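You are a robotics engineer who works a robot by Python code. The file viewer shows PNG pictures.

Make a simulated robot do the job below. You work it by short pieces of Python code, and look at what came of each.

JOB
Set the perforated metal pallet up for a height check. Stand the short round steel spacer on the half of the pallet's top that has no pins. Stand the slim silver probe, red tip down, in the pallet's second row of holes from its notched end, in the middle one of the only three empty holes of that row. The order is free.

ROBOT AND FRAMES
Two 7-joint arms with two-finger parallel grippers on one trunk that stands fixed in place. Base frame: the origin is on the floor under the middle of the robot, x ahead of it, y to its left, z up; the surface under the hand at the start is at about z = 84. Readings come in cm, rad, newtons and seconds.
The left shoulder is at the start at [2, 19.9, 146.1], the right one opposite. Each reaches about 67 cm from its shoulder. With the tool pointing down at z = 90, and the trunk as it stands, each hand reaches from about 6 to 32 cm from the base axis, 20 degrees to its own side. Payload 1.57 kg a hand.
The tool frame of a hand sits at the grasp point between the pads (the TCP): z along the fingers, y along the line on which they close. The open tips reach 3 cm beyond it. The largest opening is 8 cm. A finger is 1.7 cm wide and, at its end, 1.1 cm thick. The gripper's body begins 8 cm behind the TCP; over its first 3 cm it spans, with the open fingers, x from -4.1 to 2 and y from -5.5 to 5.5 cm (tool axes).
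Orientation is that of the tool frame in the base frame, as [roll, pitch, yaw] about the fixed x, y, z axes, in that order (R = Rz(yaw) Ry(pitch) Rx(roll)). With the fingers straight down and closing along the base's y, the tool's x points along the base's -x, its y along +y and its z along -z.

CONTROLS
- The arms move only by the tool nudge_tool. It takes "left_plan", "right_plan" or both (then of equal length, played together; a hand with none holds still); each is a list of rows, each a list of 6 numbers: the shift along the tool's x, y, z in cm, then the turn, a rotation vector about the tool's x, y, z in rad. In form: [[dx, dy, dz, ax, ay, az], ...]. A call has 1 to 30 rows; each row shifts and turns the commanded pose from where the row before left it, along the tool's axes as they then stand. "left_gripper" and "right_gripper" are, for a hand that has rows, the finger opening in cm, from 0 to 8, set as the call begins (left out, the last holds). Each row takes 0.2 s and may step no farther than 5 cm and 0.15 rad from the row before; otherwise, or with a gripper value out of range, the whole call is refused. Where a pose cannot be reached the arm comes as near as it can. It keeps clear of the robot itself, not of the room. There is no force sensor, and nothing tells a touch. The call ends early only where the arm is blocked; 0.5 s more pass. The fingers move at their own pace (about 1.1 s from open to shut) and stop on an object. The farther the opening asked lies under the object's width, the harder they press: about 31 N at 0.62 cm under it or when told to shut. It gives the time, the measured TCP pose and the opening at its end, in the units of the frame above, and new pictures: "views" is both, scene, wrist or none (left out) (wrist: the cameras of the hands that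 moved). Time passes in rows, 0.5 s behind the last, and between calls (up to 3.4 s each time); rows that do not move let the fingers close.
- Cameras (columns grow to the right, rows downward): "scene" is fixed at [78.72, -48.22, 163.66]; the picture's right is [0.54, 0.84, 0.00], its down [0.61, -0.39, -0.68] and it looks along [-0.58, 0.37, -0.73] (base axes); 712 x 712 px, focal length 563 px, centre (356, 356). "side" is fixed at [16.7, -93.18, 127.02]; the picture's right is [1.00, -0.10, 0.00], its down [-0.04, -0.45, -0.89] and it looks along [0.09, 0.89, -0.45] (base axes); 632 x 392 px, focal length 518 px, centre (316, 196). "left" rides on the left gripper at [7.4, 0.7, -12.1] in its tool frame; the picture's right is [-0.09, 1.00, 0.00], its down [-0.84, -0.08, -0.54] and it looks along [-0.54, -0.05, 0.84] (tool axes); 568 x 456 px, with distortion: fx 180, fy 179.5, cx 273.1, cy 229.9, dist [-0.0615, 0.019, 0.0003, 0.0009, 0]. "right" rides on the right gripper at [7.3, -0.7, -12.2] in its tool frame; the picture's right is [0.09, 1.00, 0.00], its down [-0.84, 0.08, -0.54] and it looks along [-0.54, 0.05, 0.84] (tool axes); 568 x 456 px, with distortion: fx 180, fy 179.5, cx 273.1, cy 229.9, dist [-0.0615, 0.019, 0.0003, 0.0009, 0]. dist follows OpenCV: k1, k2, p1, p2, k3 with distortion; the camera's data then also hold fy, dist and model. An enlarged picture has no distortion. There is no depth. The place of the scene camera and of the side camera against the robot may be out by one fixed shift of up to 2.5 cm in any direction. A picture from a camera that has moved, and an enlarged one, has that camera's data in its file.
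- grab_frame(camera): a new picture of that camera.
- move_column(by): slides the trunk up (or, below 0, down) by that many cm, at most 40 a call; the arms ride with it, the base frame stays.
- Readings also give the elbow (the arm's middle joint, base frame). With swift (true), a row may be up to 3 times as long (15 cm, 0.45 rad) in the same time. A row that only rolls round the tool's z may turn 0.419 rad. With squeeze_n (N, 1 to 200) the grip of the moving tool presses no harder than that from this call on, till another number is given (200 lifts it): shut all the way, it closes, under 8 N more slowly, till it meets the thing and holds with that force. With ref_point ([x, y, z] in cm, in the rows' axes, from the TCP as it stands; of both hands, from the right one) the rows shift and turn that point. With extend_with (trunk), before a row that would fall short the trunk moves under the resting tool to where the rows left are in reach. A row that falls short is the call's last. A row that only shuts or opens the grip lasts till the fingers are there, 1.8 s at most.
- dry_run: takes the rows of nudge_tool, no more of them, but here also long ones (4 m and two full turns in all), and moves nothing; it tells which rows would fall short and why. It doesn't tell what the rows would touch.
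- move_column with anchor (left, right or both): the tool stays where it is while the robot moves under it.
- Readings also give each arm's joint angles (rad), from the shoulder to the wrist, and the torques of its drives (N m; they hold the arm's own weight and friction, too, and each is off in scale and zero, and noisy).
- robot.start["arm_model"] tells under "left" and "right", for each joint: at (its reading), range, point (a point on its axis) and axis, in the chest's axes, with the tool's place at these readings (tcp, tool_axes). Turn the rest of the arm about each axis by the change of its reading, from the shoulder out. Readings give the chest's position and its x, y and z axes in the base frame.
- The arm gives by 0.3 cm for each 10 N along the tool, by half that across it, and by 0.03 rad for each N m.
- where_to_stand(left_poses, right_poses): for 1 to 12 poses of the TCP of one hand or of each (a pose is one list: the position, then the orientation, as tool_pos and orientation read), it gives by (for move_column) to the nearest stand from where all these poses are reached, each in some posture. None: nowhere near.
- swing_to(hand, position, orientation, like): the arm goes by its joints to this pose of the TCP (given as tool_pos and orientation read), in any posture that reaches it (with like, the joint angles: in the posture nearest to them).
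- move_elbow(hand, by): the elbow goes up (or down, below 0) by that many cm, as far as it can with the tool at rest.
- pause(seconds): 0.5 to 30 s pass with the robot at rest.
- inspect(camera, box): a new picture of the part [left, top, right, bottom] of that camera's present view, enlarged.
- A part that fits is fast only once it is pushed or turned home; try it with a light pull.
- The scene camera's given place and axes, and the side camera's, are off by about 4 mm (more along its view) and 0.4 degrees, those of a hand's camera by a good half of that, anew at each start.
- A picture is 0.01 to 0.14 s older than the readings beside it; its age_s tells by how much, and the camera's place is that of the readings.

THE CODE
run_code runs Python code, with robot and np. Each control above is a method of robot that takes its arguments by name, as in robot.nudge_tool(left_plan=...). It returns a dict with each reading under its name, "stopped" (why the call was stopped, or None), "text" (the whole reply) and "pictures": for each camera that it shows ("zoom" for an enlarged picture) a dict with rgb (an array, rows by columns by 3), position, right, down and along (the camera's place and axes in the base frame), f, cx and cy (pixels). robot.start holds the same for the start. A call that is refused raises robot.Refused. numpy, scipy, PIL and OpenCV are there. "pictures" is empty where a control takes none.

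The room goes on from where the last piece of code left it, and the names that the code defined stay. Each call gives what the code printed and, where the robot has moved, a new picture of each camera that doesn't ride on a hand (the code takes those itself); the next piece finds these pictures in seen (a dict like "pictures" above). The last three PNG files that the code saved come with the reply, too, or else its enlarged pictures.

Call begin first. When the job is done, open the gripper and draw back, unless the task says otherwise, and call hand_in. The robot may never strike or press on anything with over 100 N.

Request:
begin()

```text
The code runs in /workdir/runs/start0.
clock: 0.0
left_tool_pos: [39.71, 29.53, 117.71]
left_orientation: [3.141, 0.0, -3.141]
left_finger_gap: 8.01
left_joint angles: [1.07, 0.82, -1.054, 1.314, 1.213, -1.613, 0.398]
left_joint torques: [7.53, 1.52, 2.88, 1.62, -0.02, 0.03, 0.0]
left_elbow: [18.43, 35.65, 138.58]
right_tool_pos: [20.31, -28.33, 112.55]
right_orientation: [3.141, 0.001, -3.14]
right_finger_gap: 8.01
right_joint angles: [-0.225, 1.073, -0.155, 2.292, 0.948, -1.613, 0.688]
right_joint torques: [2.6, 4.96, 4.13, 1.62, -0.03, 0.04, -0.01]
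right_elbow: [1.93, -40.95, 134.05]
trunk travel left (down, up): [-83.6, 40.4]
chest position: [0.03, -0.1, 146.11]
chest axes: [[1.0, 0.0, 0.0], [0.0, 1.0, 0.0], [0.0, 0.0, 1.0]]
at 0 s; pictures: scene, side
```

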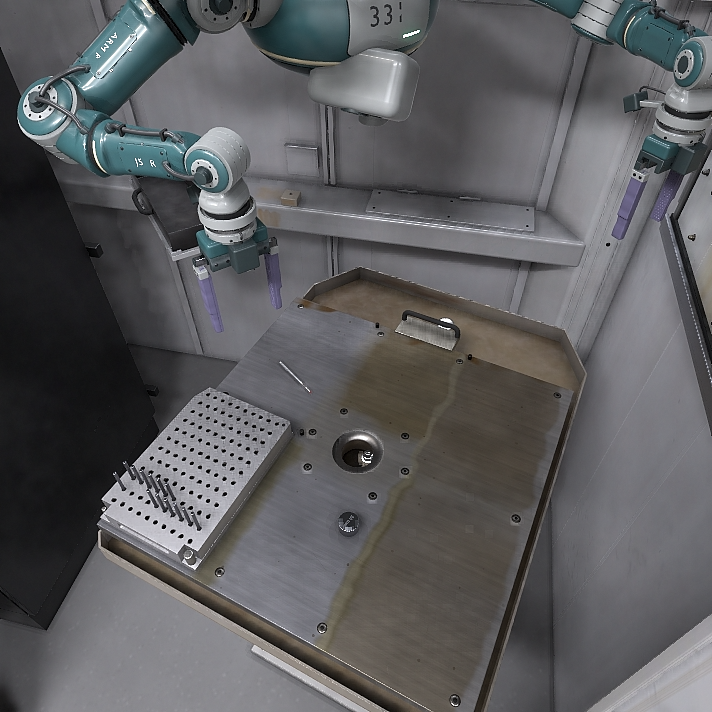

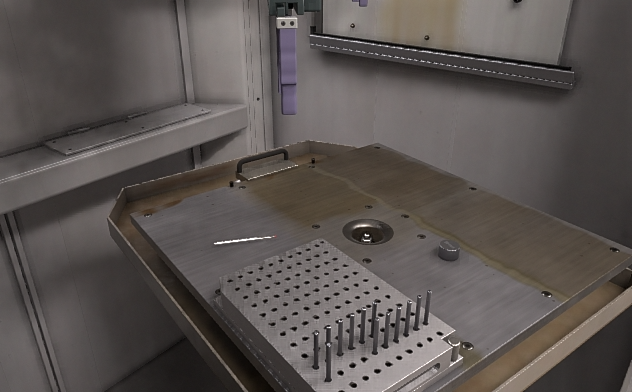

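```python
from PIL import Image
print(robot.start.keys())
print(robot.start['arm_model'])
def save(p,name): Image.fromarray(np.asarray(p['rgb']).astype(np.uint8)).save(name)
r=robot.inspect(camera='scene',box=[90,380,310,600]); save(r['pictures']['zoom'],'a.png'); z1=r['pictures']['zoom']
print({k:v for k,v in z1.items() if k!='rgb'}, z1['rgb'].shape)
r=robot.inspect(camera='side',box=[200,220,480,392]); save(r['pictures']['zoom'],'b.png'); z2=r['pictures']['zoom']
r=robot.inspect(camera='scene',box=[250,340,330,420]); save(r['pictures']['zoom'],'c.png'); z3=r['pictures']['zoom']
```

```text
dict_keys(['stopped', 'text', 'clock', 'left_tool_pos', 'left_orientation', 'left_finger_gap', 'left_joint angles', 'left_joint torques', 'left_elbow', 'right_tool_pos', 'right_orientation', 'right_finger_gap', 'right_joint angles', 'right_joint torques', 'right_elbow', 'trunk travel left (down, up)', 'chest position', 'chest axes', 'pictures', 'arm_model'])
{'left': {'at': [1.06989, 0.82065, -1.05348, 1.31476, 1.2137, -1.61234, 0.39881], 'range': [[-1.15192, 2.96706], [-0.40143, 2.56563], [-2.56563, 2.56563], [0.03491, 2.51327], [-2.86234, 2.86234], [-2.00713, 2.00713], [-3.00197, 3.00197]], 'point': [[2.0, 13.78, 0.0], [2.0, 19.89, 0.0], [6.29, 25.14, -2.35], [18.39, 35.84, -7.49], [25.88, 35.35, -8.12], [39.71, 29.52, -7.49], [39.71, 29.52, -12.99]], 'axis': [[0.0, -1.0, 0.0], [0.4802, 0.0, 0.8772], [-0.598, -0.7316, 0.3274], [-0.0999, -0.3372, -0.9361], [-0.9207, 0.388, -0.0415], [-0.3883, -0.9215, 0.0], [0.0, 0.0, 1.0]], 'slides': [False, False, False, False, False, False, False], 'tcp': [39.71, 29.52, -28.49], 'tool_axes': [[-1.0, 0.0001, 0.0], [0.0001, 1.0, 0.0], [0.0, 0.0, -1.0]]}, 'right': {'at': [-0.22462, 1.07355, -0.15568, 2.29092, 0.94806, -1.61286, 0.68714], 'range': [[-1.15192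, 2.96706], [-0.40143, 2.56563], [-2.56563, 2.56563], [0.03491, 2.51327], [-2.86234, 2.86234], [-2.00713, 2.00713], [-3.00197, 3.00197]], 'point': [[2.0, -13.78, 0.0], [2.0, -19.89, 0.0], [1.24, -26.2, -3.34], [1.9, -40.72, -12.05], [8.75, -37.84, -13.28], [20.33, -28.3, -12.66], [20.33, -28.31, -18.16]], 'axis': [[0.0, -1.0, 0.0], [-0.9749, 0.0, 0.2227], [-0.1062, -0.8789, -0.4651], [0.3445, -0.4713, 0.8119], [0.7713, 0.6351, 0.0414], [0.6357, -0.772, 0.0006], [-0.0001, -0.0008, -1.0]], 'slides': [False, False, False, False, False, False, False], 'tcp': [20.33, -28.32, -33.66], 'tool_axes': [[-1.0, -0.0017, 0.0001], [-0.0017, 1.0, -0.0008], [-0.0001, -0.0008, -1.0]]}}
{'position': array([ 78.72, -48.22, 163.66]), 'right': array([0.5412, 0.8409, 0.    ]), 'down': array([ 0.6128, -0.3944, -0.6848]), 'along': array([-0.5758,  0.3706, -0.7287]), 'f': 1821.1, 'cx': 860.9, 'cy': -77.7, 'age_s': 0.061} (712, 712, 3)
at 0 s; pictures: a.png, b.png, c.png
```

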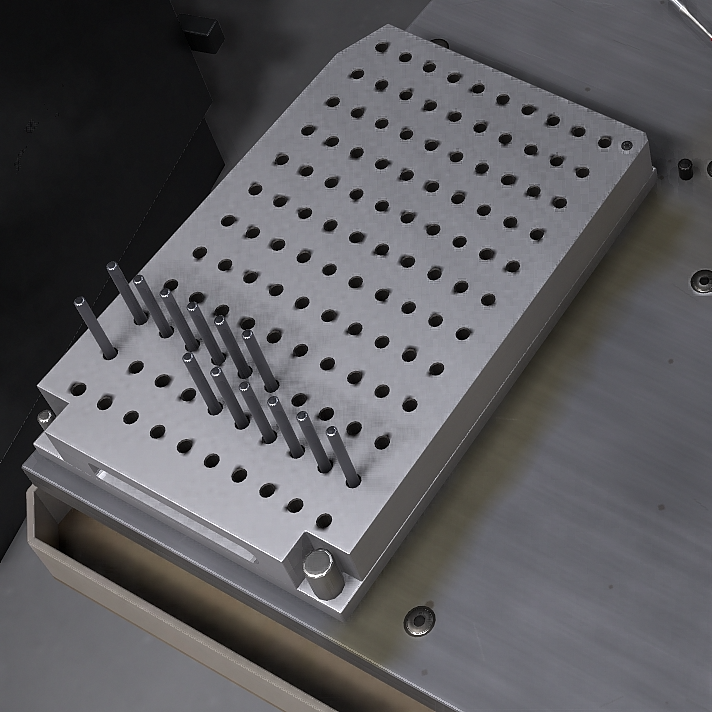

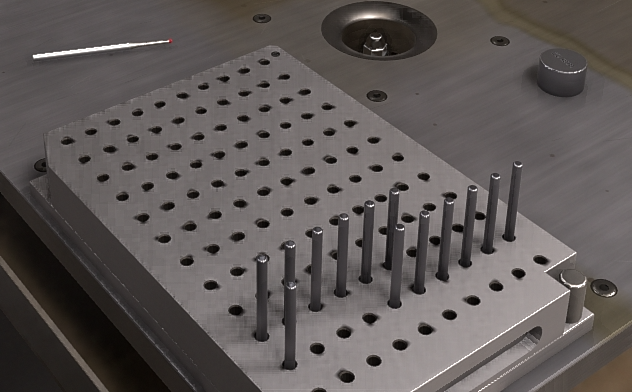

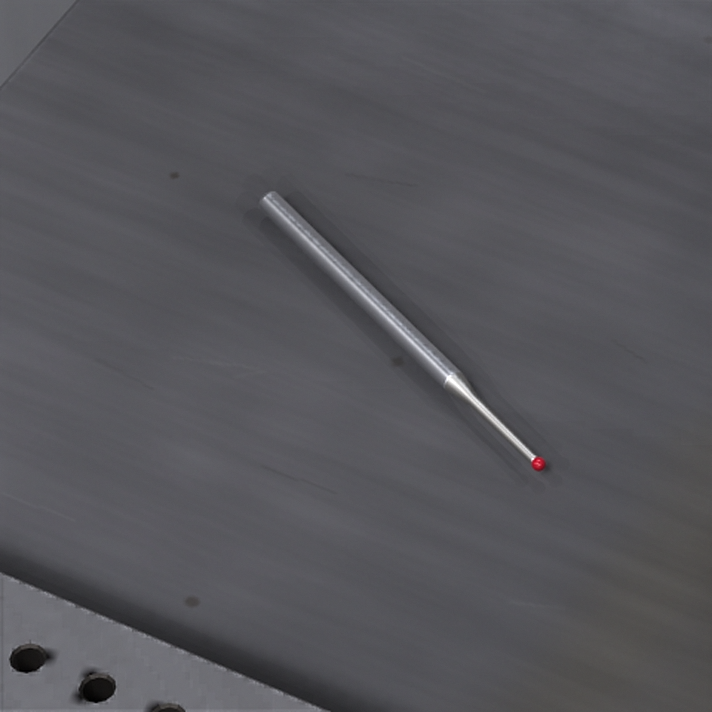

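```python
def ray(p,u,v):
    d=np.array(p['right'])*(u-p['cx'])/p['f']+np.array(p['down'])*(v-p['cy'])/p['f']+np.array(p['along'])
    return np.array(p['position'],float), d/np.linalg.norm(d)
def tri(*rays):
    A=np.zeros((3,3));b=np.zeros(3)
    for o,d in rays:
        M=np.eye(3)-np.outer(d,d);A+=M;b+=M@o
    x=np.linalg.solve(A,b)
    return x,[np.linalg.norm(np.cross(x-o,d)) for o,d in rays]
def onz(p,u,v,z):
    o,d=ray(p,u,v);return o+d*(z-o[2])/d[2]
def proj(p,X):
    d=np.array(X)-p['position'];return np.array([p['cx']+p['f']*(d@p['right'])/(d@p['along']),p['cy']+p['f']*(d@p['down'])/(d@p['along'])])
np.set_printoptions(precision=3,suppress=True)
print('tip',tri(ray(z3,539,464),ray(z2,171,41)))
print('butt',tri(ray(z3,268,198),ray(z2,33,57)))
print('r2c1 base',tri(ray(z1,110,355),ray(z2,290,365)))
print('r2c1 top',tri(ray(z1,79,300),ray(z2,290,284)))
print('r2c10 base',tri(ray(z1,353,482),ray(z2,509,238)))
print('r2c10 top',tri(ray(z1,332,430),ray(z2,518,164)))
print('r2c3',tri(ray(z1,162,381),ray(z2,344,332)))
print('far c1',tri(ray(z1,381,47),ray(z2,67,141)))
print('far c10',tri(ray(z1,605,142),ray(z2,264,62)))
s0=robot.start['pictures']
print('spacer top',tri(ray(s0['scene'],348,521),ray(z2,563,60)))
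r=robot.grab_frame(camera='right'); pr=r['pictures']['right']; save(pr,'a.png'); print({k:v for k,v in pr.items() if k!='rgb'})
r=robot.grab_frame(camera='left'); save(r['pictures']['left'],'b.png')
r=robot.inspect(camera='scene',box=[320,495,380,555]); save(r['pictures']['zoom'],'c.png'); z4=r['pictures']['zoom']
```

```text
tip (array([ 17.346, -18.868,  82.112]), [np.float64(0.12679993094003786), np.float64(0.12679993094003772)])
butt (array([  7.388, -20.117,  82.077]), [np.float64(0.16034962031891217), np.float64(0.16034962031891448)])
r2c1 base (array([ 21.816, -54.302,  86.025]), [np.float64(0.002180994132406448), np.float64(0.002180994132390965)])
r2c1 top (array([ 21.765, -54.262,  90.843]), [np.float64(0.0015324356140949506), np.float64(0.0015324356140826911)])
r2c10 base (array([ 34.238, -46.969,  86.13 ]), [np.float64(0.039142997008067344), np.float64(0.03914299700807548)])
r2c10 top (array([ 34.228, -46.917,  90.884]), [np.float64(0.0060051260203495), np.float64(0.006005126020348307)])
r2c3 (array([ 24.585, -52.642,  86.13 ]), [np.float64(0.009452309013622732), np.float64(0.009452309013623471)])
far c1 (array([ 10.849, -35.957,  85.96 ]), [np.float64(0.08466375324036193), np.float64(0.08466375324037181)])
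far c10 (array([ 23.275, -28.543,  85.999]), [np.float64(0.11470612923642612), np.float64(0.11470612923643744)])
spacer top (array([ 44.05 , -27.336,  84.12 ]), [np.float64(0.1308192058215758), np.float64(0.130819205821585)])
{'position': array([ 12.95, -29.1 , 124.56]), 'right': array([-0.094,  0.996, -0.001]), 'down': array([0.836, 0.08 , 0.542]), 'along': array([ 0.54,  0.05, -0.84]), 'f': 180.0, 'cx': 273.1, 'cy': 229.9, 'fy': 179.5, 'dist': array([-0.061,  0.019,  0.   ,  0.001,  0.   ]), 'model': 'radial', 'age_s': 0.031}
at 0 s; pictures: a.png, b.png, c.png
```

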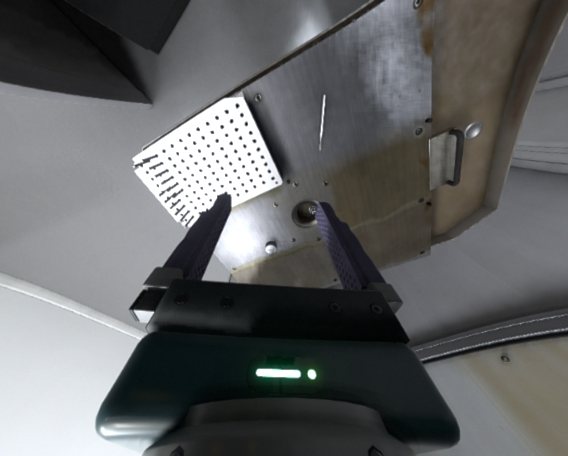

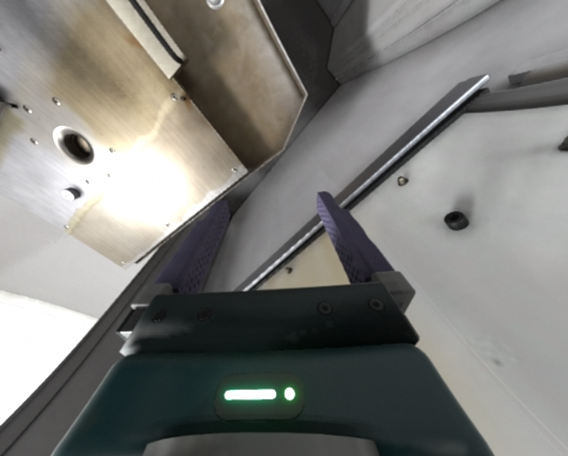

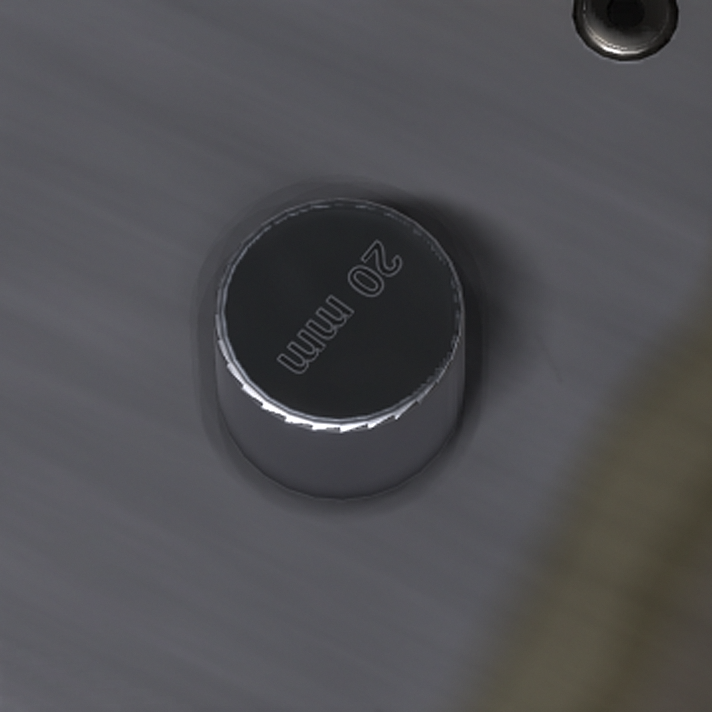

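```python
r=robot.inspect(camera='scene',box=[180,225,300,345]); save(r['pictures']['zoom'],'a.png'); f1=r['pictures']['zoom']
r=robot.inspect(camera='side',box=[190,0,390,124]); save(r['pictures']['zoom'],'b.png'); f2=r['pictures']['zoom']
r=robot.inspect(camera='right',box=[120,70,380,280]); save(r['pictures']['zoom'],'c.png'); f3=r['pictures']['zoom']
print({k:v for k,v in f3.items() if k!='rgb'})
print(onz(s0['scene'],48,628,-2), onz(s0['scene'],160,432,-2))
```

```text
{'position': array([ 12.95, -29.1 , 124.56]), 'right': array([-0.094,  0.996, -0.001]), 'down': array([0.836, 0.08 , 0.542]), 'along': array([ 0.54,  0.05, -0.84]), 'f': 368.2, 'cx': 334.9, 'cy': 346.0, 'age_s': 0.031}
[-11.294 -92.041  -2.   ] [-58.769 -43.292  -2.   ]
at 0 s; pictures: a.png, b.png, c.png
```

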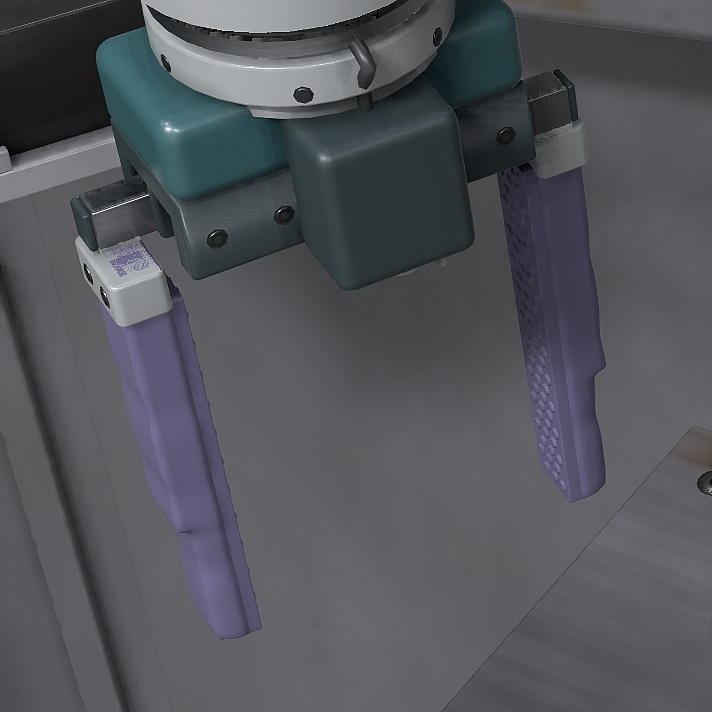

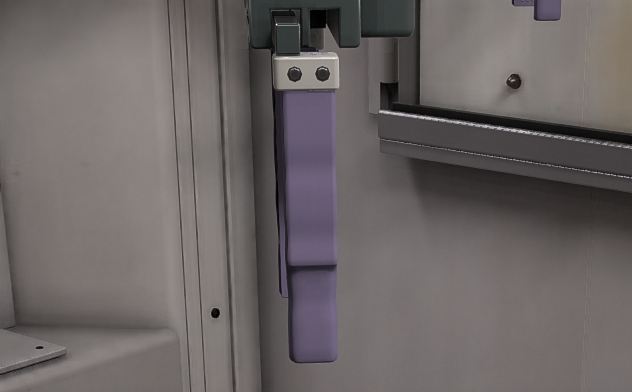

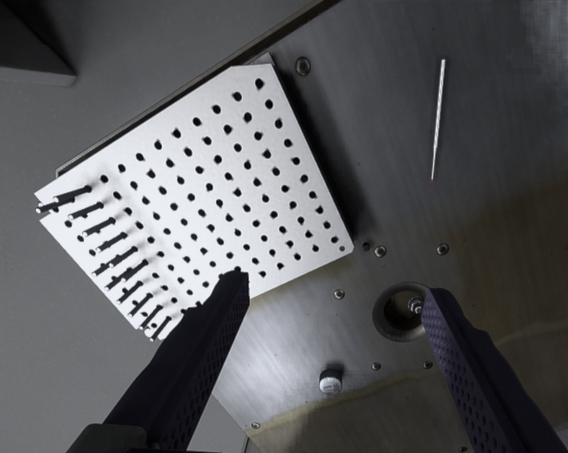

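```python
obs=[(f1,(260,628),(21.16,-32.33,109.55)),(f1,(571,502),(21.16,-24.33,109.55)),(f1,(541,463),(19.46,-24.33,109.55)),(f2,(313,362),(20.31,-33.3,109.55))]
A=np.zeros((3,3));b=np.zeros(3)
for p,uv,X in obs:
    o,d=ray(p,*uv);M=np.eye(3)-np.outer(d,d);A+=M;b+=M@(np.array(X)-o)
sh=np.linalg.solve(A,b);print(sh)
for p,uv,X in obs: print(uv,proj(p,np.array(X)-sh))
for X in [(17.346, -18.868,  82.112),(7.388, -20.117,  82.077),(10.849, -35.957,  85.96),(23.275, -28.543,  85.999),(44.05 , -27.336,  84.12)]:
    print(np.array(X)+sh, proj(f3,np.array(X)+sh))
```

```text
[0.884 0.395 1.693]
(260, 628) [268.613 622.498]
(571, 502) [566.843 501.142]
(541, 463) [535.839 462.954]
(313, 362) [316.107 364.824]
[ 18.23  -18.473  83.805] [434.075 181.094]
[  8.272 -19.722  83.77 ] [447.215  56.83 ]
[ 11.733 -35.562  87.653] [257.95   81.691]
[ 24.159 -28.148  87.692] [334.299 241.214]
[ 44.934 -26.941  85.813] [328.947 389.498]
at 0 s; pictures: none, as the robot has not moved
```

```python
from scipy.spatial.transform import Rotation as Rot
import cv2
state={'r':robot.start}
def pose(hand='right',r=None):
    r=r or state['r']
    return np.array(r[hand+'_tool_pos'],float), Rot.from_euler('xyz',r[hand+'_orientation']).as_matrix()
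def rows_between(p0,R0,p1,R1,step=2.0,astep=0.1,nmin=1):
    rv=Rot.from_matrix(R0.T@R1).as_rotvec()
    n=max(nmin,int(np.ceil(np.linalg.norm(p1-p0)/step)),int(np.ceil(np.linalg.norm(rv)/astep)))
    rows=[];R=R0.copy()
    for i in range(n):
        rows.append([float(x) for x in list(R.T@((p1-p0)/n))+list(rv/n)])
        R=R@Rot.from_rotvec(rv/n).as_matrix()
    return rows
def show(r,hand='right'):
    print('t',r['clock'],'stopped',r['stopped'],r[hand+'_tool_pos'],r[hand+'_orientation'],'gap',r[hand+'_finger_gap'],'q',r[hand+'_joint angles'],'tau',r[hand+'_joint torques'],'elbow',r[hand+'_elbow'],'chest',r['chest position'])
def goto(p1,R1=None,hand='right',step=2.0,astep=0.1,nmin=1,**kw):
    p0,R0=pose(hand)
    if R1 is None: R1=R0
    rows=rows_between(p0,R0,np.array(p1,float),R1,step,astep,nmin)
    for i in range(0,len(rows),30):
        r=robot.nudge_tool(**{hand+'_plan':rows[i:i+30]},**kw); state['r']=r
        if r['stopped']: print(r['text']); break
    show(r,hand); return r
def Rdown(a):  # tool -x along heading a
    return Rot.from_euler('z',a).as_matrix()@np.diag([-1.,1,-1])
def Rhor(a,tilt=0): # tool z along heading a, x up
    return Rdown(a+np.pi)@Rot.from_euler('y',np.pi/2-tilt).as_matrix()
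def eul(R): return [float(x) for x in Rot.from_matrix(R).as_euler('xyz')]
print(Rhor(0))
def Rhor(a,tilt=0):
    z=np.array([np.cos(a)*np.cos(tilt),np.sin(a)*np.cos(tilt),-np.sin(tilt)]);x=np.array([np.cos(a)*np.sin(tilt),np.sin(a)*np.sin(tilt),np.cos(tilt)])
    return np.column_stack([x,np.cross(z,x),z])
print(Rhor(0))
H=np.array([24.585, -52.642,  86.13 ])+sh
for a in [-120,-90,-59,-30,0,31,60,90,121]:
    R=Rhor(np.radians(a),0.02)
    ps=[[float(v) for v in H+[0,0,h]-2.75*R[:,2]]+eul(R) for h in (5,12,17)]
    try:
        r=robot.where_to_stand(right_poses=ps); print(a,r['text'])
    except Exception as e: print(a,e)
```

```text
[[ 0. -0.  1.]
 [-0. -1. -0.]
 [ 1.  0. -0.]]
[[ 0.  0.  1.]
 [ 0. -1.  0.]
 [ 1.  0. -0.]]
-120 by: -50.0
-90 by: -30.0
-59 by: -20.0
-30 by: -30.0
0 by: -40.0
31 by: None
60 by: None
90 by: None
121 by: None
at 0 s; pictures: scene, side
```

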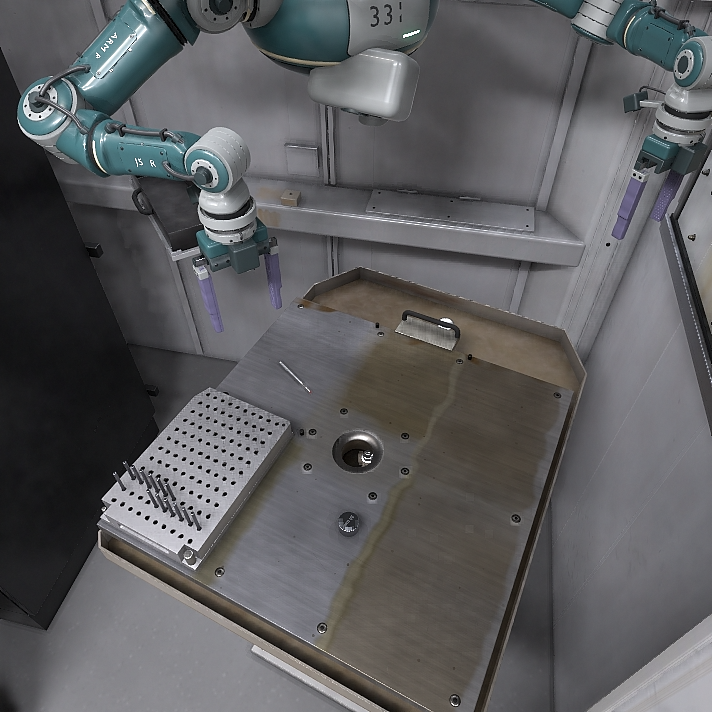

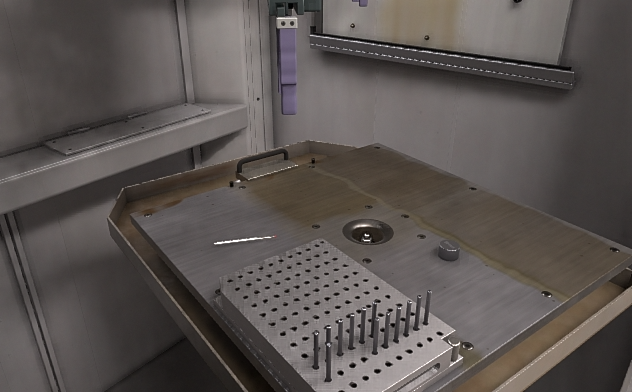

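```python
print('shelf corner',tri(ray(s0['scene'],583,245),ray(s0['side'],247,107))[0]+sh)
print('rail end',tri(ray(s0['scene'],665,220),ray(s0['side'],312,40)))
views=[]
def snap(box=None,name=None,cam='right'):
    r=robot.inspect(camera=cam,box=box) if box else robot.grab_frame(camera=cam)
    p=r['pictures']['zoom' if box else cam]
    p['tool']=pose()
    if name: save(p,name)
    return p
tip=np.array([18.23,-18.473,84.0]);butt=np.array([8.272,-19.722,84.0])
ah=np.arctan2(*(tip-butt)[[1,0]]);print(ah)
r=goto([12,-19.3,100],Rdown(ah),right_gripper=4.0)
v1=snap(None,'a.png'); v1z=snap([180,110,380,270],'b.png')
print(proj(v1z,tip),proj(v1z,butt))
```

```text
shelf corner [11.613 64.01  81.199]
rail end (array([ 30.449,  56.364, 100.452]), [np.float64(0.318571897165172), np.float64(0.31857189716519124)])
0.12477519893911955
t 2.2 stopped None [11.98, -19.04, 99.84] [-3.138, 0.0, -3.02] gap 3.99 q [-0.363, 0.712, -0.648, 2.115, 0.278, -1.381, 0.716] tau [0.6, 2.46, 1.67, 2.9, -0.03, 0.03, 0.01] elbow [-2.88, -34.37, 127.63] chest [0.03, -0.1, 146.11]
[258.562 282.864] [274.209 109.425]
at 2 s; pictures: scene, side, a.png, b.png
```

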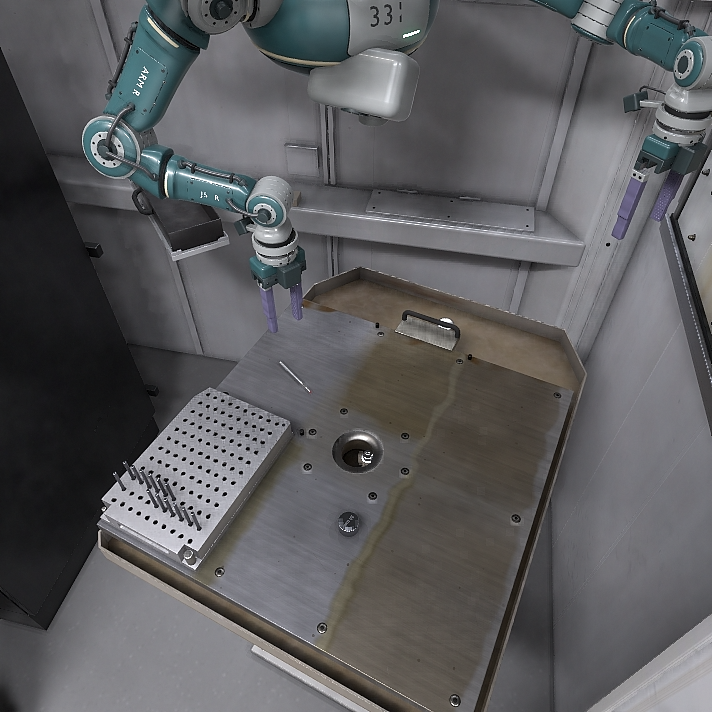

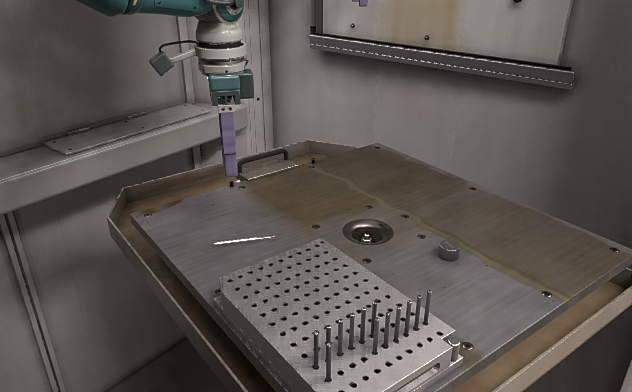

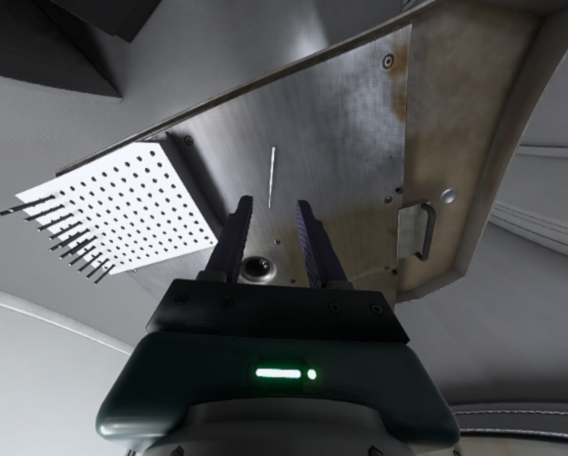

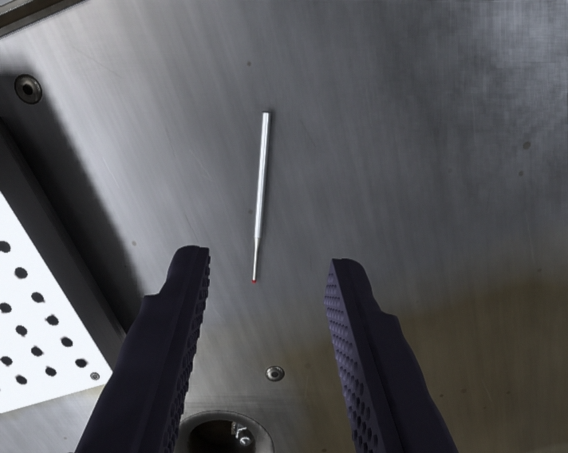

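```python
r=goto([14,-25,104],Rdown(0))
r=goto([22,-42,102],Rdown(np.radians(-30)),right_gripper=8.0)
r=robot.pause(seconds=0.5); state['r']=r; show(r)
v2=snap(None,'a.png'); v2z=snap([170,90,390,270],'b.png')
```

```text
t 3.5 stopped None [14.2, -25.1, 104.09] [3.139, -0.004, -3.137] gap 3.99 q [-0.431, 0.949, -0.396, 2.232, 0.565, -1.365, 0.756] tau [1.75, 3.3, 2.44, 2.11, -0.11, 0.08, -0.05] elbow [-1.96, -38.6, 131.67] chest [0.03, -0.1, 146.11]
t 6.0 stopped None [21.62, -42.09, 101.98] [3.139, 0.003, 2.619] gap 8.03 q [-0.206, 1.009, -0.164, 1.473, 1.014, -1.173, 0.527] tau [2.47, 7.28, 4.53, 1.17, -0.08, 0.16, -0.02] elbow [1.94, -39.77, 132.75] chest [0.03, -0.1, 146.11]
t 6.5 stopped None [21.62, -42.1, 102.0] [3.141, 0.005, 2.619] gap 8.03 q [-0.208, 1.009, -0.164, 1.478, 1.011, -1.171, 0.532] tau [2.48, 7.08, 4.35, 1.45, -0.06, 0.03, -0.01] elbow [1.8, -39.89, 132.95] chest [0.03, -0.1, 146.11]
at 6 s; pictures: scene, side, a.png, b.png
```

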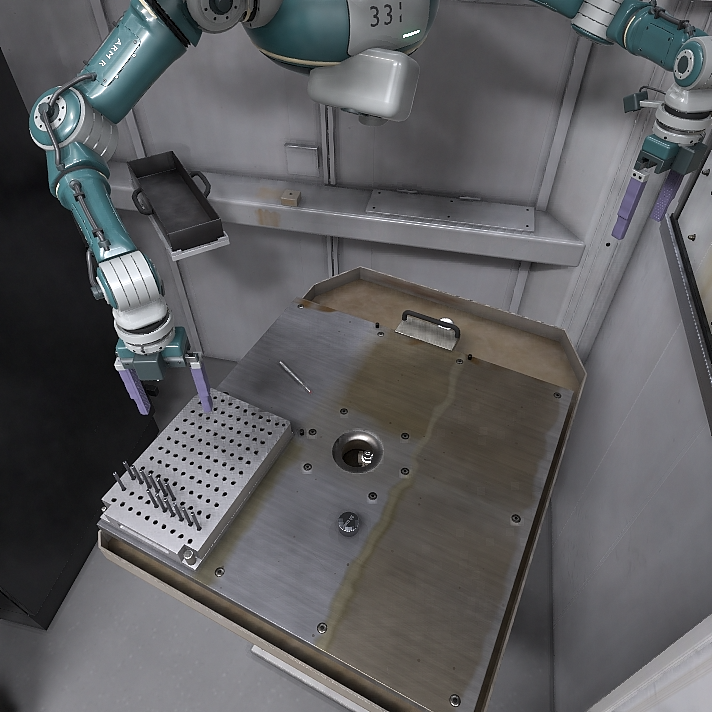

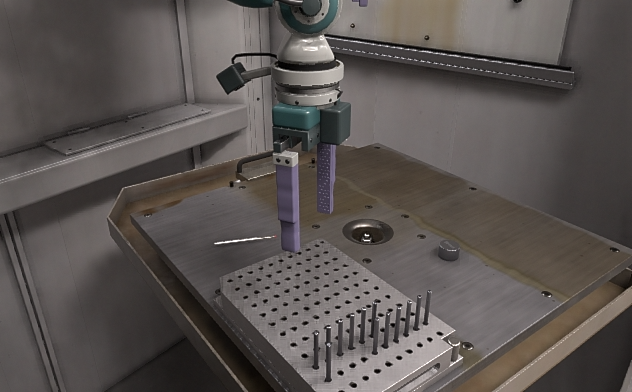

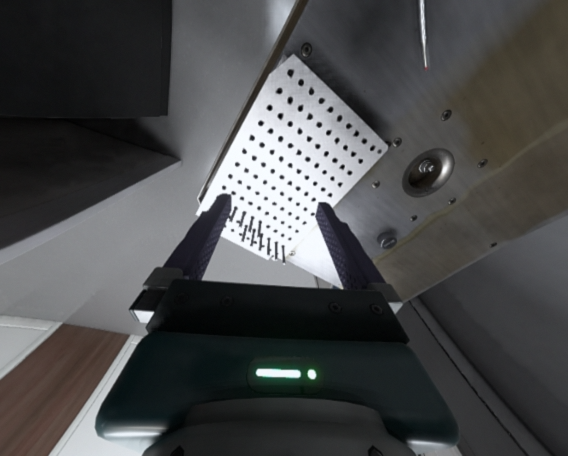

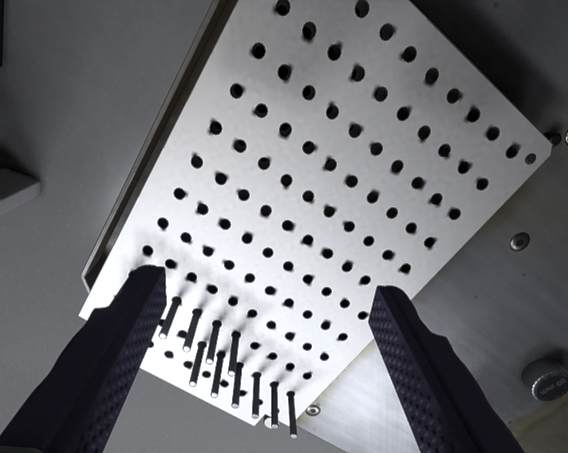

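```python
for a,b in [((533,232),(211,110)),((367,212),(63,153))]:
    X,e=tri(ray(s0['scene'],*a),ray(s0['side'],*b));print(X+sh,e)
for z in (85,95,105): print(z,onz(s0['scene'],228,238,z)+sh,onz(s0['scene'],172,252,z)+sh,onz(s0['scene'],128,162,z)+sh)
def holes(p,amin=15,amax=900,thr=0.55):
    g=cv2.cvtColor(np.asarray(p['rgb']).astype(np.uint8),cv2.COLOR_RGB2GRAY).astype(np.float32)
    bg=cv2.morphologyEx(g,cv2.MORPH_CLOSE,cv2.getStructuringElement(cv2.MORPH_ELLIPSE,(31,31)))
    m=((g<thr*bg)&(bg>70)).astype(np.uint8)
    n,l,st,c=cv2.connectedComponentsWithStats(m)
    return np.array([list(c[i])+[st[i,4],st[i,2],st[i,3]] for i in range(1,n) if amin<st[i,4]<amax and max(st[i,2],st[i,3])<2.2*min(st[i,2],st[i,3])])
O=np.array([21.816,-54.302,86.05])+sh
ec=(np.array([34.238,-46.969,86.05])+sh-O)/9; er=(np.array([10.849,-35.957,86.0])+sh-O)/10
print(np.linalg.norm(ec),np.linalg.norm(er),ec@er)
G=[(r_,c_) for r_ in range(1,13) for c_ in range(1,11)]
def gp(r_,c_): return O+(r_-2)*er+(c_-1)*ec
def match(p,off=np.zeros(3),tol=7,**k):
    h=holes(p,**k);out=[]
    for r_,c_ in G:
        uv=proj(p,gp(r_,c_)-off);d=np.linalg.norm(h[:,:2]-uv,axis=1);i=d.argmin()
        if d[i]<tol: out.append((r_,c_,h[i,0],h[i,1],*(h[i,:2]-uv),*h[i,2:]))
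    return np.array(out)
for p,off in [(z1,sh),(z2,sh),(f3,0*sh),(v2z,0*sh)]:
    m=match(p,off,thr=0.4,amin=8);print(len(m),m[:,4:].mean(0),m[:,4:].std(0))
```

```text
[ 1.64  55.987 82.736] [np.float64(0.4999304105972253), np.float64(0.49993041059724314)]
[-30.286  26.19   82.162] [np.float64(0.8300100996712573), np.float64(0.8300100996712543)]
85 [-31.634 -12.599  86.693] [-33.53  -25.81   86.693] [-81.094 -21.341  86.693]
95 [-17.492 -17.077  96.693] [-19.148 -28.609  96.693] [-60.664 -24.708  96.693]
105 [ -3.35  -21.555 106.693] [ -4.765 -31.407 106.693] [-40.235 -28.075 106.693]
1.6027714153542116 2.137326867842165 -0.01897987777777788
104 [ -0.012   0.508 129.     14.981  12.346] [ 0.444  1.373 27.789  1.168  2.564]
92 [-0.791 -1.272 70.228 12.848  8.207] [ 0.859  0.808 28.507  2.131  2.412]
99 [ 2.197 -1.319 42.455  8.293  7.667] [ 1.432  1.351 48.769  7.386  4.486]
94 [ 2.251 -1.722 98.255 11.245 11.34 ] [ 1.34   2.129 38.9    1.755  2.97 ]
at 6 s; pictures: none, as the robot has not moved
```

```python
u=(tip-butt)/np.linalg.norm(tip-butt)
g=butt+0.7*u
r=goto([12,-22,101],Rdown(ah),right_gripper=2.5)
r=goto([g[0],g[1],93],Rdown(ah),step=1.5)
r=goto([g[0],g[1],89.2],Rdown(ah),step=1.0)
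r=robot.pause(seconds=0.5); state['r']=r; show(r)
w1=snap([220,140,330,250],'a.png')
w2=snap([245,325,325,405],'b.png','scene')
w3=snap([190,195,290,257],'c.png','side')
for p,o in ((w1,0),(w2,sh),(w3,sh)): print(proj(p,tip-o),proj(p,butt-o))
```

```text
t 9.2 stopped None [12.44, -21.95, 101.11] [-3.136, 0.001, -3.024] gap 2.49 q [-0.408, 0.82, -0.555, 2.168, 0.374, -1.351, 0.696] tau [1.2, 3.05, 2.43, 2.36, 0.01, 0.15, -0.03] elbow [-2.82, -36.47, 129.17] chest [0.03, -0.1, 146.11]
t 11.0 stopped None [8.73, -19.71, 92.93] [3.133, 0.0, -3.016] gap 2.49 q [-0.419, 0.62, -0.682, 1.791, 0.183, -1.075, 0.665] tau [0.01, 2.37, 1.36, 2.57, -0.03, 0.02, 0.01] elbow [-4.45, -32.36, 126.96] chest [0.03, -0.1, 146.11]
t 12.2 stopped None [9.12, -19.51, 89.28] [3.141, -0.007, -3.017] gap 2.49 q [-0.337, 0.524, -0.71, 1.548, 0.182, -0.96, 0.614] tau [0.42, 1.53, 1.11, 2.29, -0.11, -0.09, 0.02] elbow [-3.19, -30.4, 125.2] chest [0.03, -0.1, 146.11]
t 12.7 stopped None [9.11, -19.53, 89.32] [-3.141, -0.007, -3.017] gap 2.49 q [-0.337, 0.525, -0.71, 1.55, 0.182, -0.962, 0.616] tau [0.25, 2.0, 1.13, 2.18, -0.04, -0.02, -0.01] elbow [-3.26, -30.23, 125.47] chest [0.03, -0.1, 146.11]
[246.434 509.017] [275.282 211.41 ]
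[582.814 585.597] [310.946 317.238]
[545.249 259.592] [159.272 304.211]
at 13 s; pictures: scene, side, a.png, b.png, c.png
```

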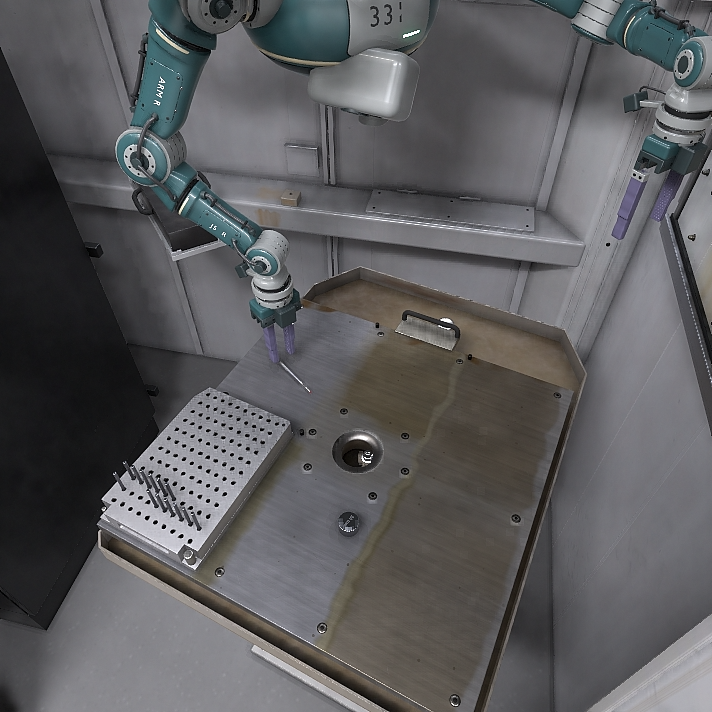

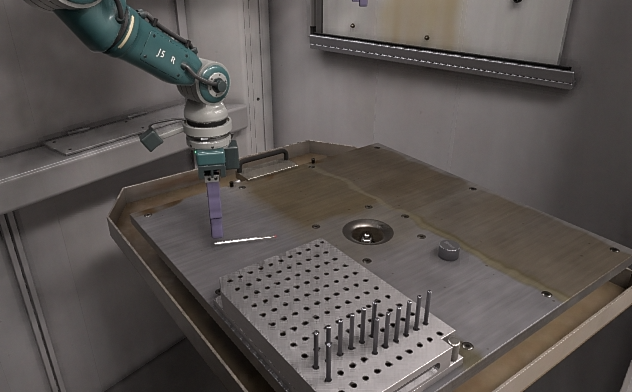

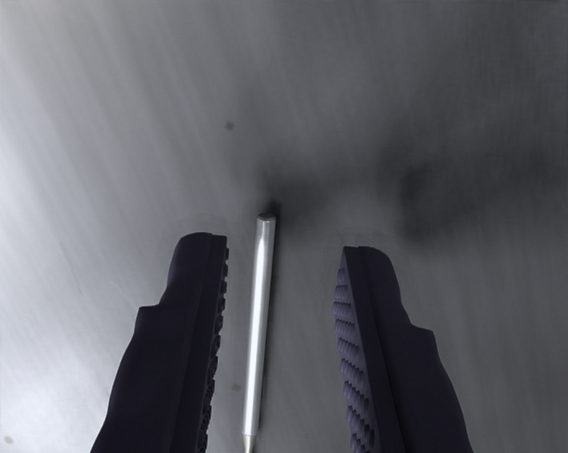

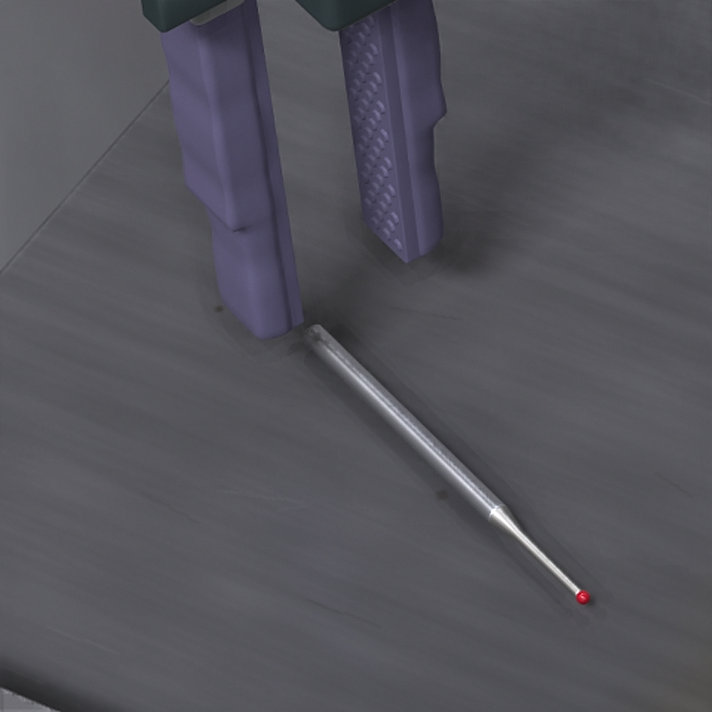

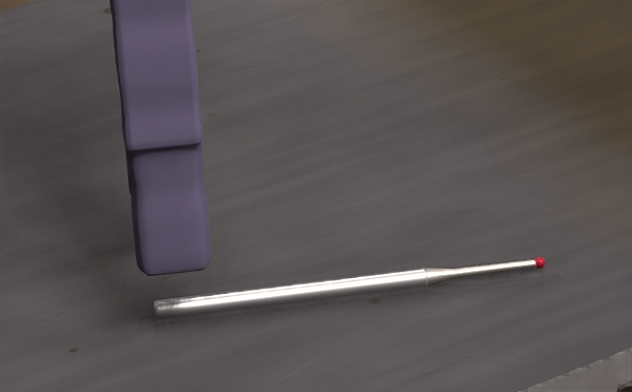

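```python
p,R=pose()
def T(x): return p+R@np.array(x,float)
def camoff(pic,pairs):
    offs=[]
    for uv,x in pairs:
        o,d=ray(pic,*uv);v=T(x)-o;offs.append(v-d*(v@d))
    return np.mean(offs,0),offs
o1,e=camoff(w1,[((227,236),(.85,-1.245,3)),((345,247),(.85,1.245,3))]);print(o1,e)
o2,e=camoff(w2,[((302,322),(-.85,-1.245,3)),((408,262),(-.85,1.245,3))]);print(o2,e)
o3,e=camoff(w3,[((176,272),(0,-2.2,3))]);print(o3,e)
def ro(pic,uv,o):
    a,d=ray(pic,*uv);return a+o,d
B,e=tri(ro(w1,(266,216),o1),ro(w2,(313,331),o2),ro(w3,(156,309),o3));print(B,e,R.T@(B-p))
B2,e=tri(ro(w1,(251,436),o1),ro(w2,(497,513),o2),ro(w3,(426,277),o3));print(B2,e,R.T@(B2-p))
B3,e=tri(ro(w2,(583,597),o2),ro(w3,(540,262),o3));print(B3,e,R.T@(B3-p))
print(tri(ray(w1,266,216),ray(v1z,266,112),ray(f3,443,59)))
print(tri(ray(w2,313,331),ray(w3,156,309))[0]+sh)
```

```text
[ 0.157 -0.124  0.043] [array([ 0.149, -0.053,  0.06 ]), array([ 0.165, -0.194,  0.026])]
[-0.333  0.745  0.559] [array([-0.326,  0.86 ,  0.58 ]), array([-0.341,  0.63 ,  0.538])]
[1.15  1.038 1.501] [array([1.15 , 1.038, 1.501])]
[  8.568 -20.009  84.199] [np.float64(0.053379685429409976), np.float64(0.04477226205646678), np.float64(0.03106469167728113)] [ 0.562 -0.405  5.126]
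[ 15.354 -19.099  84.21 ] [np.float64(0.045226621216586785), np.float64(0.051268660330802636), np.float64(0.04343450576786371)] [-6.285 -0.345  5.067]
[ 18.357 -18.785  84.304] [np.float64(0.008569056208440121), np.float64(0.008569056208424852)] [-9.303 -0.407  4.951]
(array([  8.481, -20.034,  83.883]), [np.float64(0.11902001827199257), np.float64(0.07858714973551827), np.float64(0.04492499827887499)])
[  8.258 -19.705  83.726]
at 13 s; pictures: none, as the robot has not moved
```

```python
def rel(dw=(0,0,0),n=3,hold=2,rv=(0,0,0),hand='right',**kw):
    # shift in base axes; rv in tool axes
    p0,R0=pose(hand)
    rows=rows_between(p0,R0,p0+np.array(dw,float),R0@Rot.from_rotvec(rv).as_matrix(),nmin=n)+[[0.]*6]*hold
    r=robot.nudge_tool(**{hand+'_plan':rows},**kw);state['r']=r;show(r,hand)
    print('   asked',np.array(dw),'got',pose(hand)[0]-p0)
    return r
r=rel(R@np.array([-0.05,-0.36,0])+[0,0,-1.0],right_gripper=2.0)
r=rel([0,0,-0.95])
w1=snap([220,140,330,250],'a.png')
w2=snap([245,335,325,415],'b.png','scene')
w3=snap([190,205,290,267],'c.png','side')
```

```text
t 13.8 stopped None [9.13, -20.02, 88.34] [-3.136, 0.001, -3.016] gap 2.03 q [-0.325, 0.51, -0.712, 1.482, 0.175, -0.911, 0.607] tau [0.43, 1.66, 1.11, 2.25, -0.07, -0.08, -0.01] elbow [-3.03, -30.31, 124.83] chest [0.03, -0.1, 146.11]
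   asked [ 0.094 -0.351 -1.   ] got [ 0.02 -0.49 -0.98]
t 14.9 stopped None [9.15, -20.02, 87.37] [-3.138, 0.001, -3.016] gap 2.03 q [-0.302, 0.483, -0.719, 1.41, 0.175, -0.873, 0.593] tau [0.91, 1.29, 0.97, 1.87, -0.05, 0.03, -0.05] elbow [-2.66, -29.54, 124.76] chest [0.03, -0.1, 146.11]
   asked [ 0.    0.   -0.95] got [ 0.02  0.   -0.97]
at 15 s; pictures: scene, side, a.png, b.png, c.png
```

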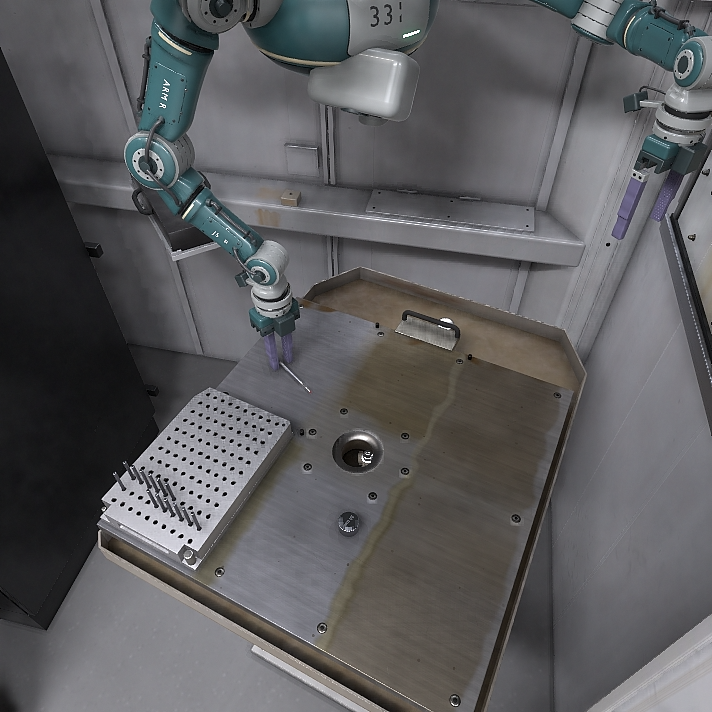

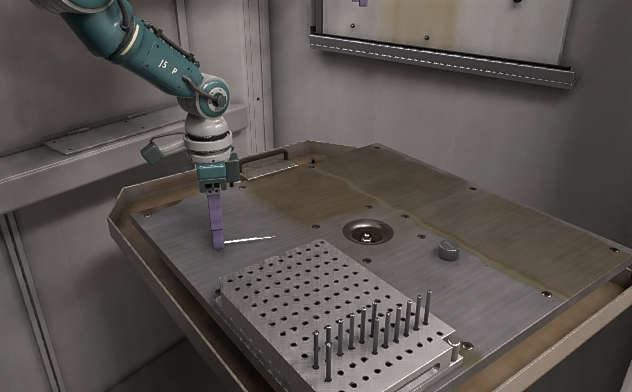

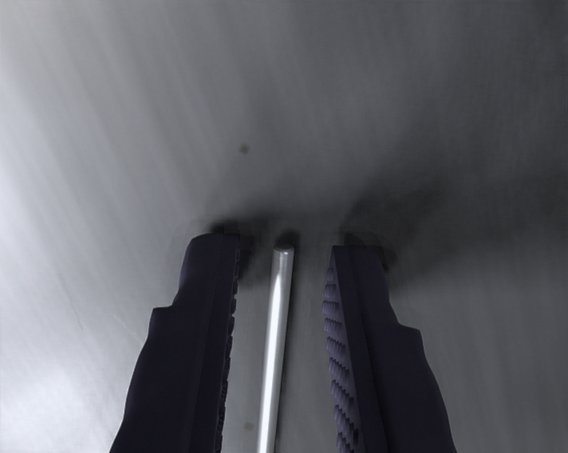

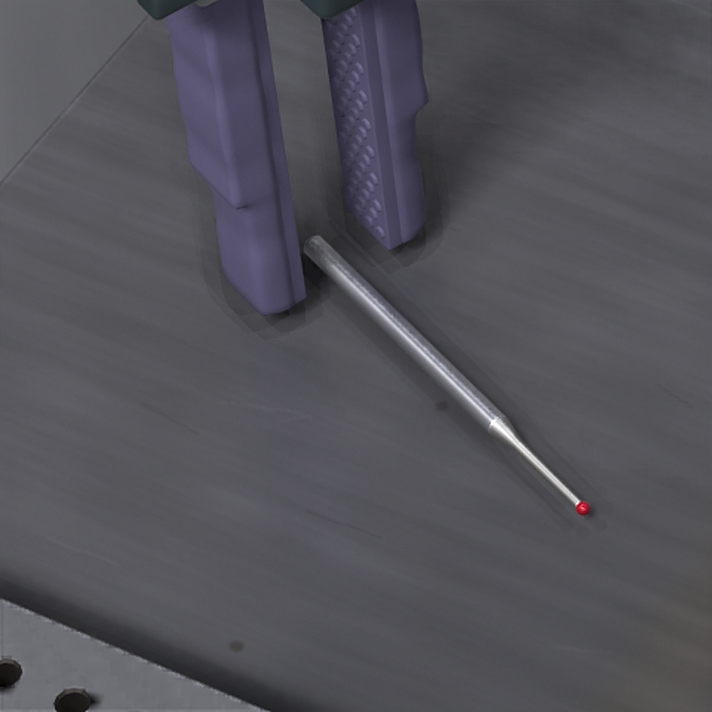

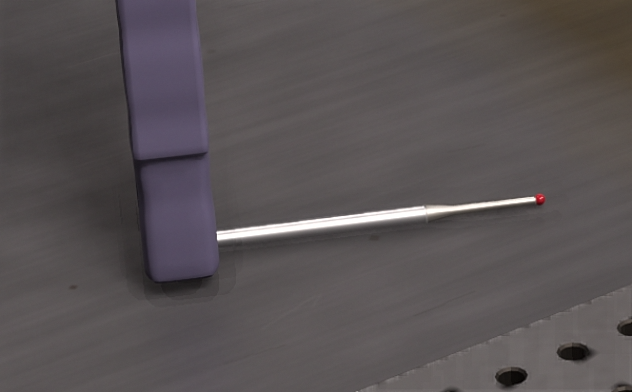

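```python
for i in range(4):
    z0=pose()[0][2]
    r=rel([0,0,-0.12],n=1,hold=2)
    if pose()[0][2]>z0-0.04 and i>0: break
w1=snap([220,140,330,250],'a.png')
w2=snap([255,345,305,395],'b.png','scene')
w3=snap([195,222,260,262],'c.png','side')
```

```text
t 15.6 stopped None [9.1, -19.91, 87.09] [-3.136, 0.001, -3.016] gap 2.03 q [-0.298, 0.478, -0.721, 1.398, 0.175, -0.866, 0.592] tau [0.64, 1.27, 1.02, 1.94, -0.06, -0.01, -0.04] elbow [-2.4, -29.35, 124.62] chest [0.03, -0.1, 146.11]
   asked [ 0.    0.   -0.12] got [-0.05  0.11 -0.28]
t 16.3 stopped None [9.21, -19.89, 87.08] [-3.136, 0.001, -3.016] gap 2.03 q [-0.297, 0.476, -0.721, 1.389, 0.175, -0.862, 0.592] tau [0.61, 1.34, 1.02, 2.03, -0.03, -0.03, -0.03] elbow [-2.47, -29.23, 124.48] chest [0.03, -0.1, 146.11]
   asked [ 0.    0.   -0.12] got [ 0.11  0.02 -0.01]
at 16 s; pictures: scene, side, a.png, b.png, c.png
```

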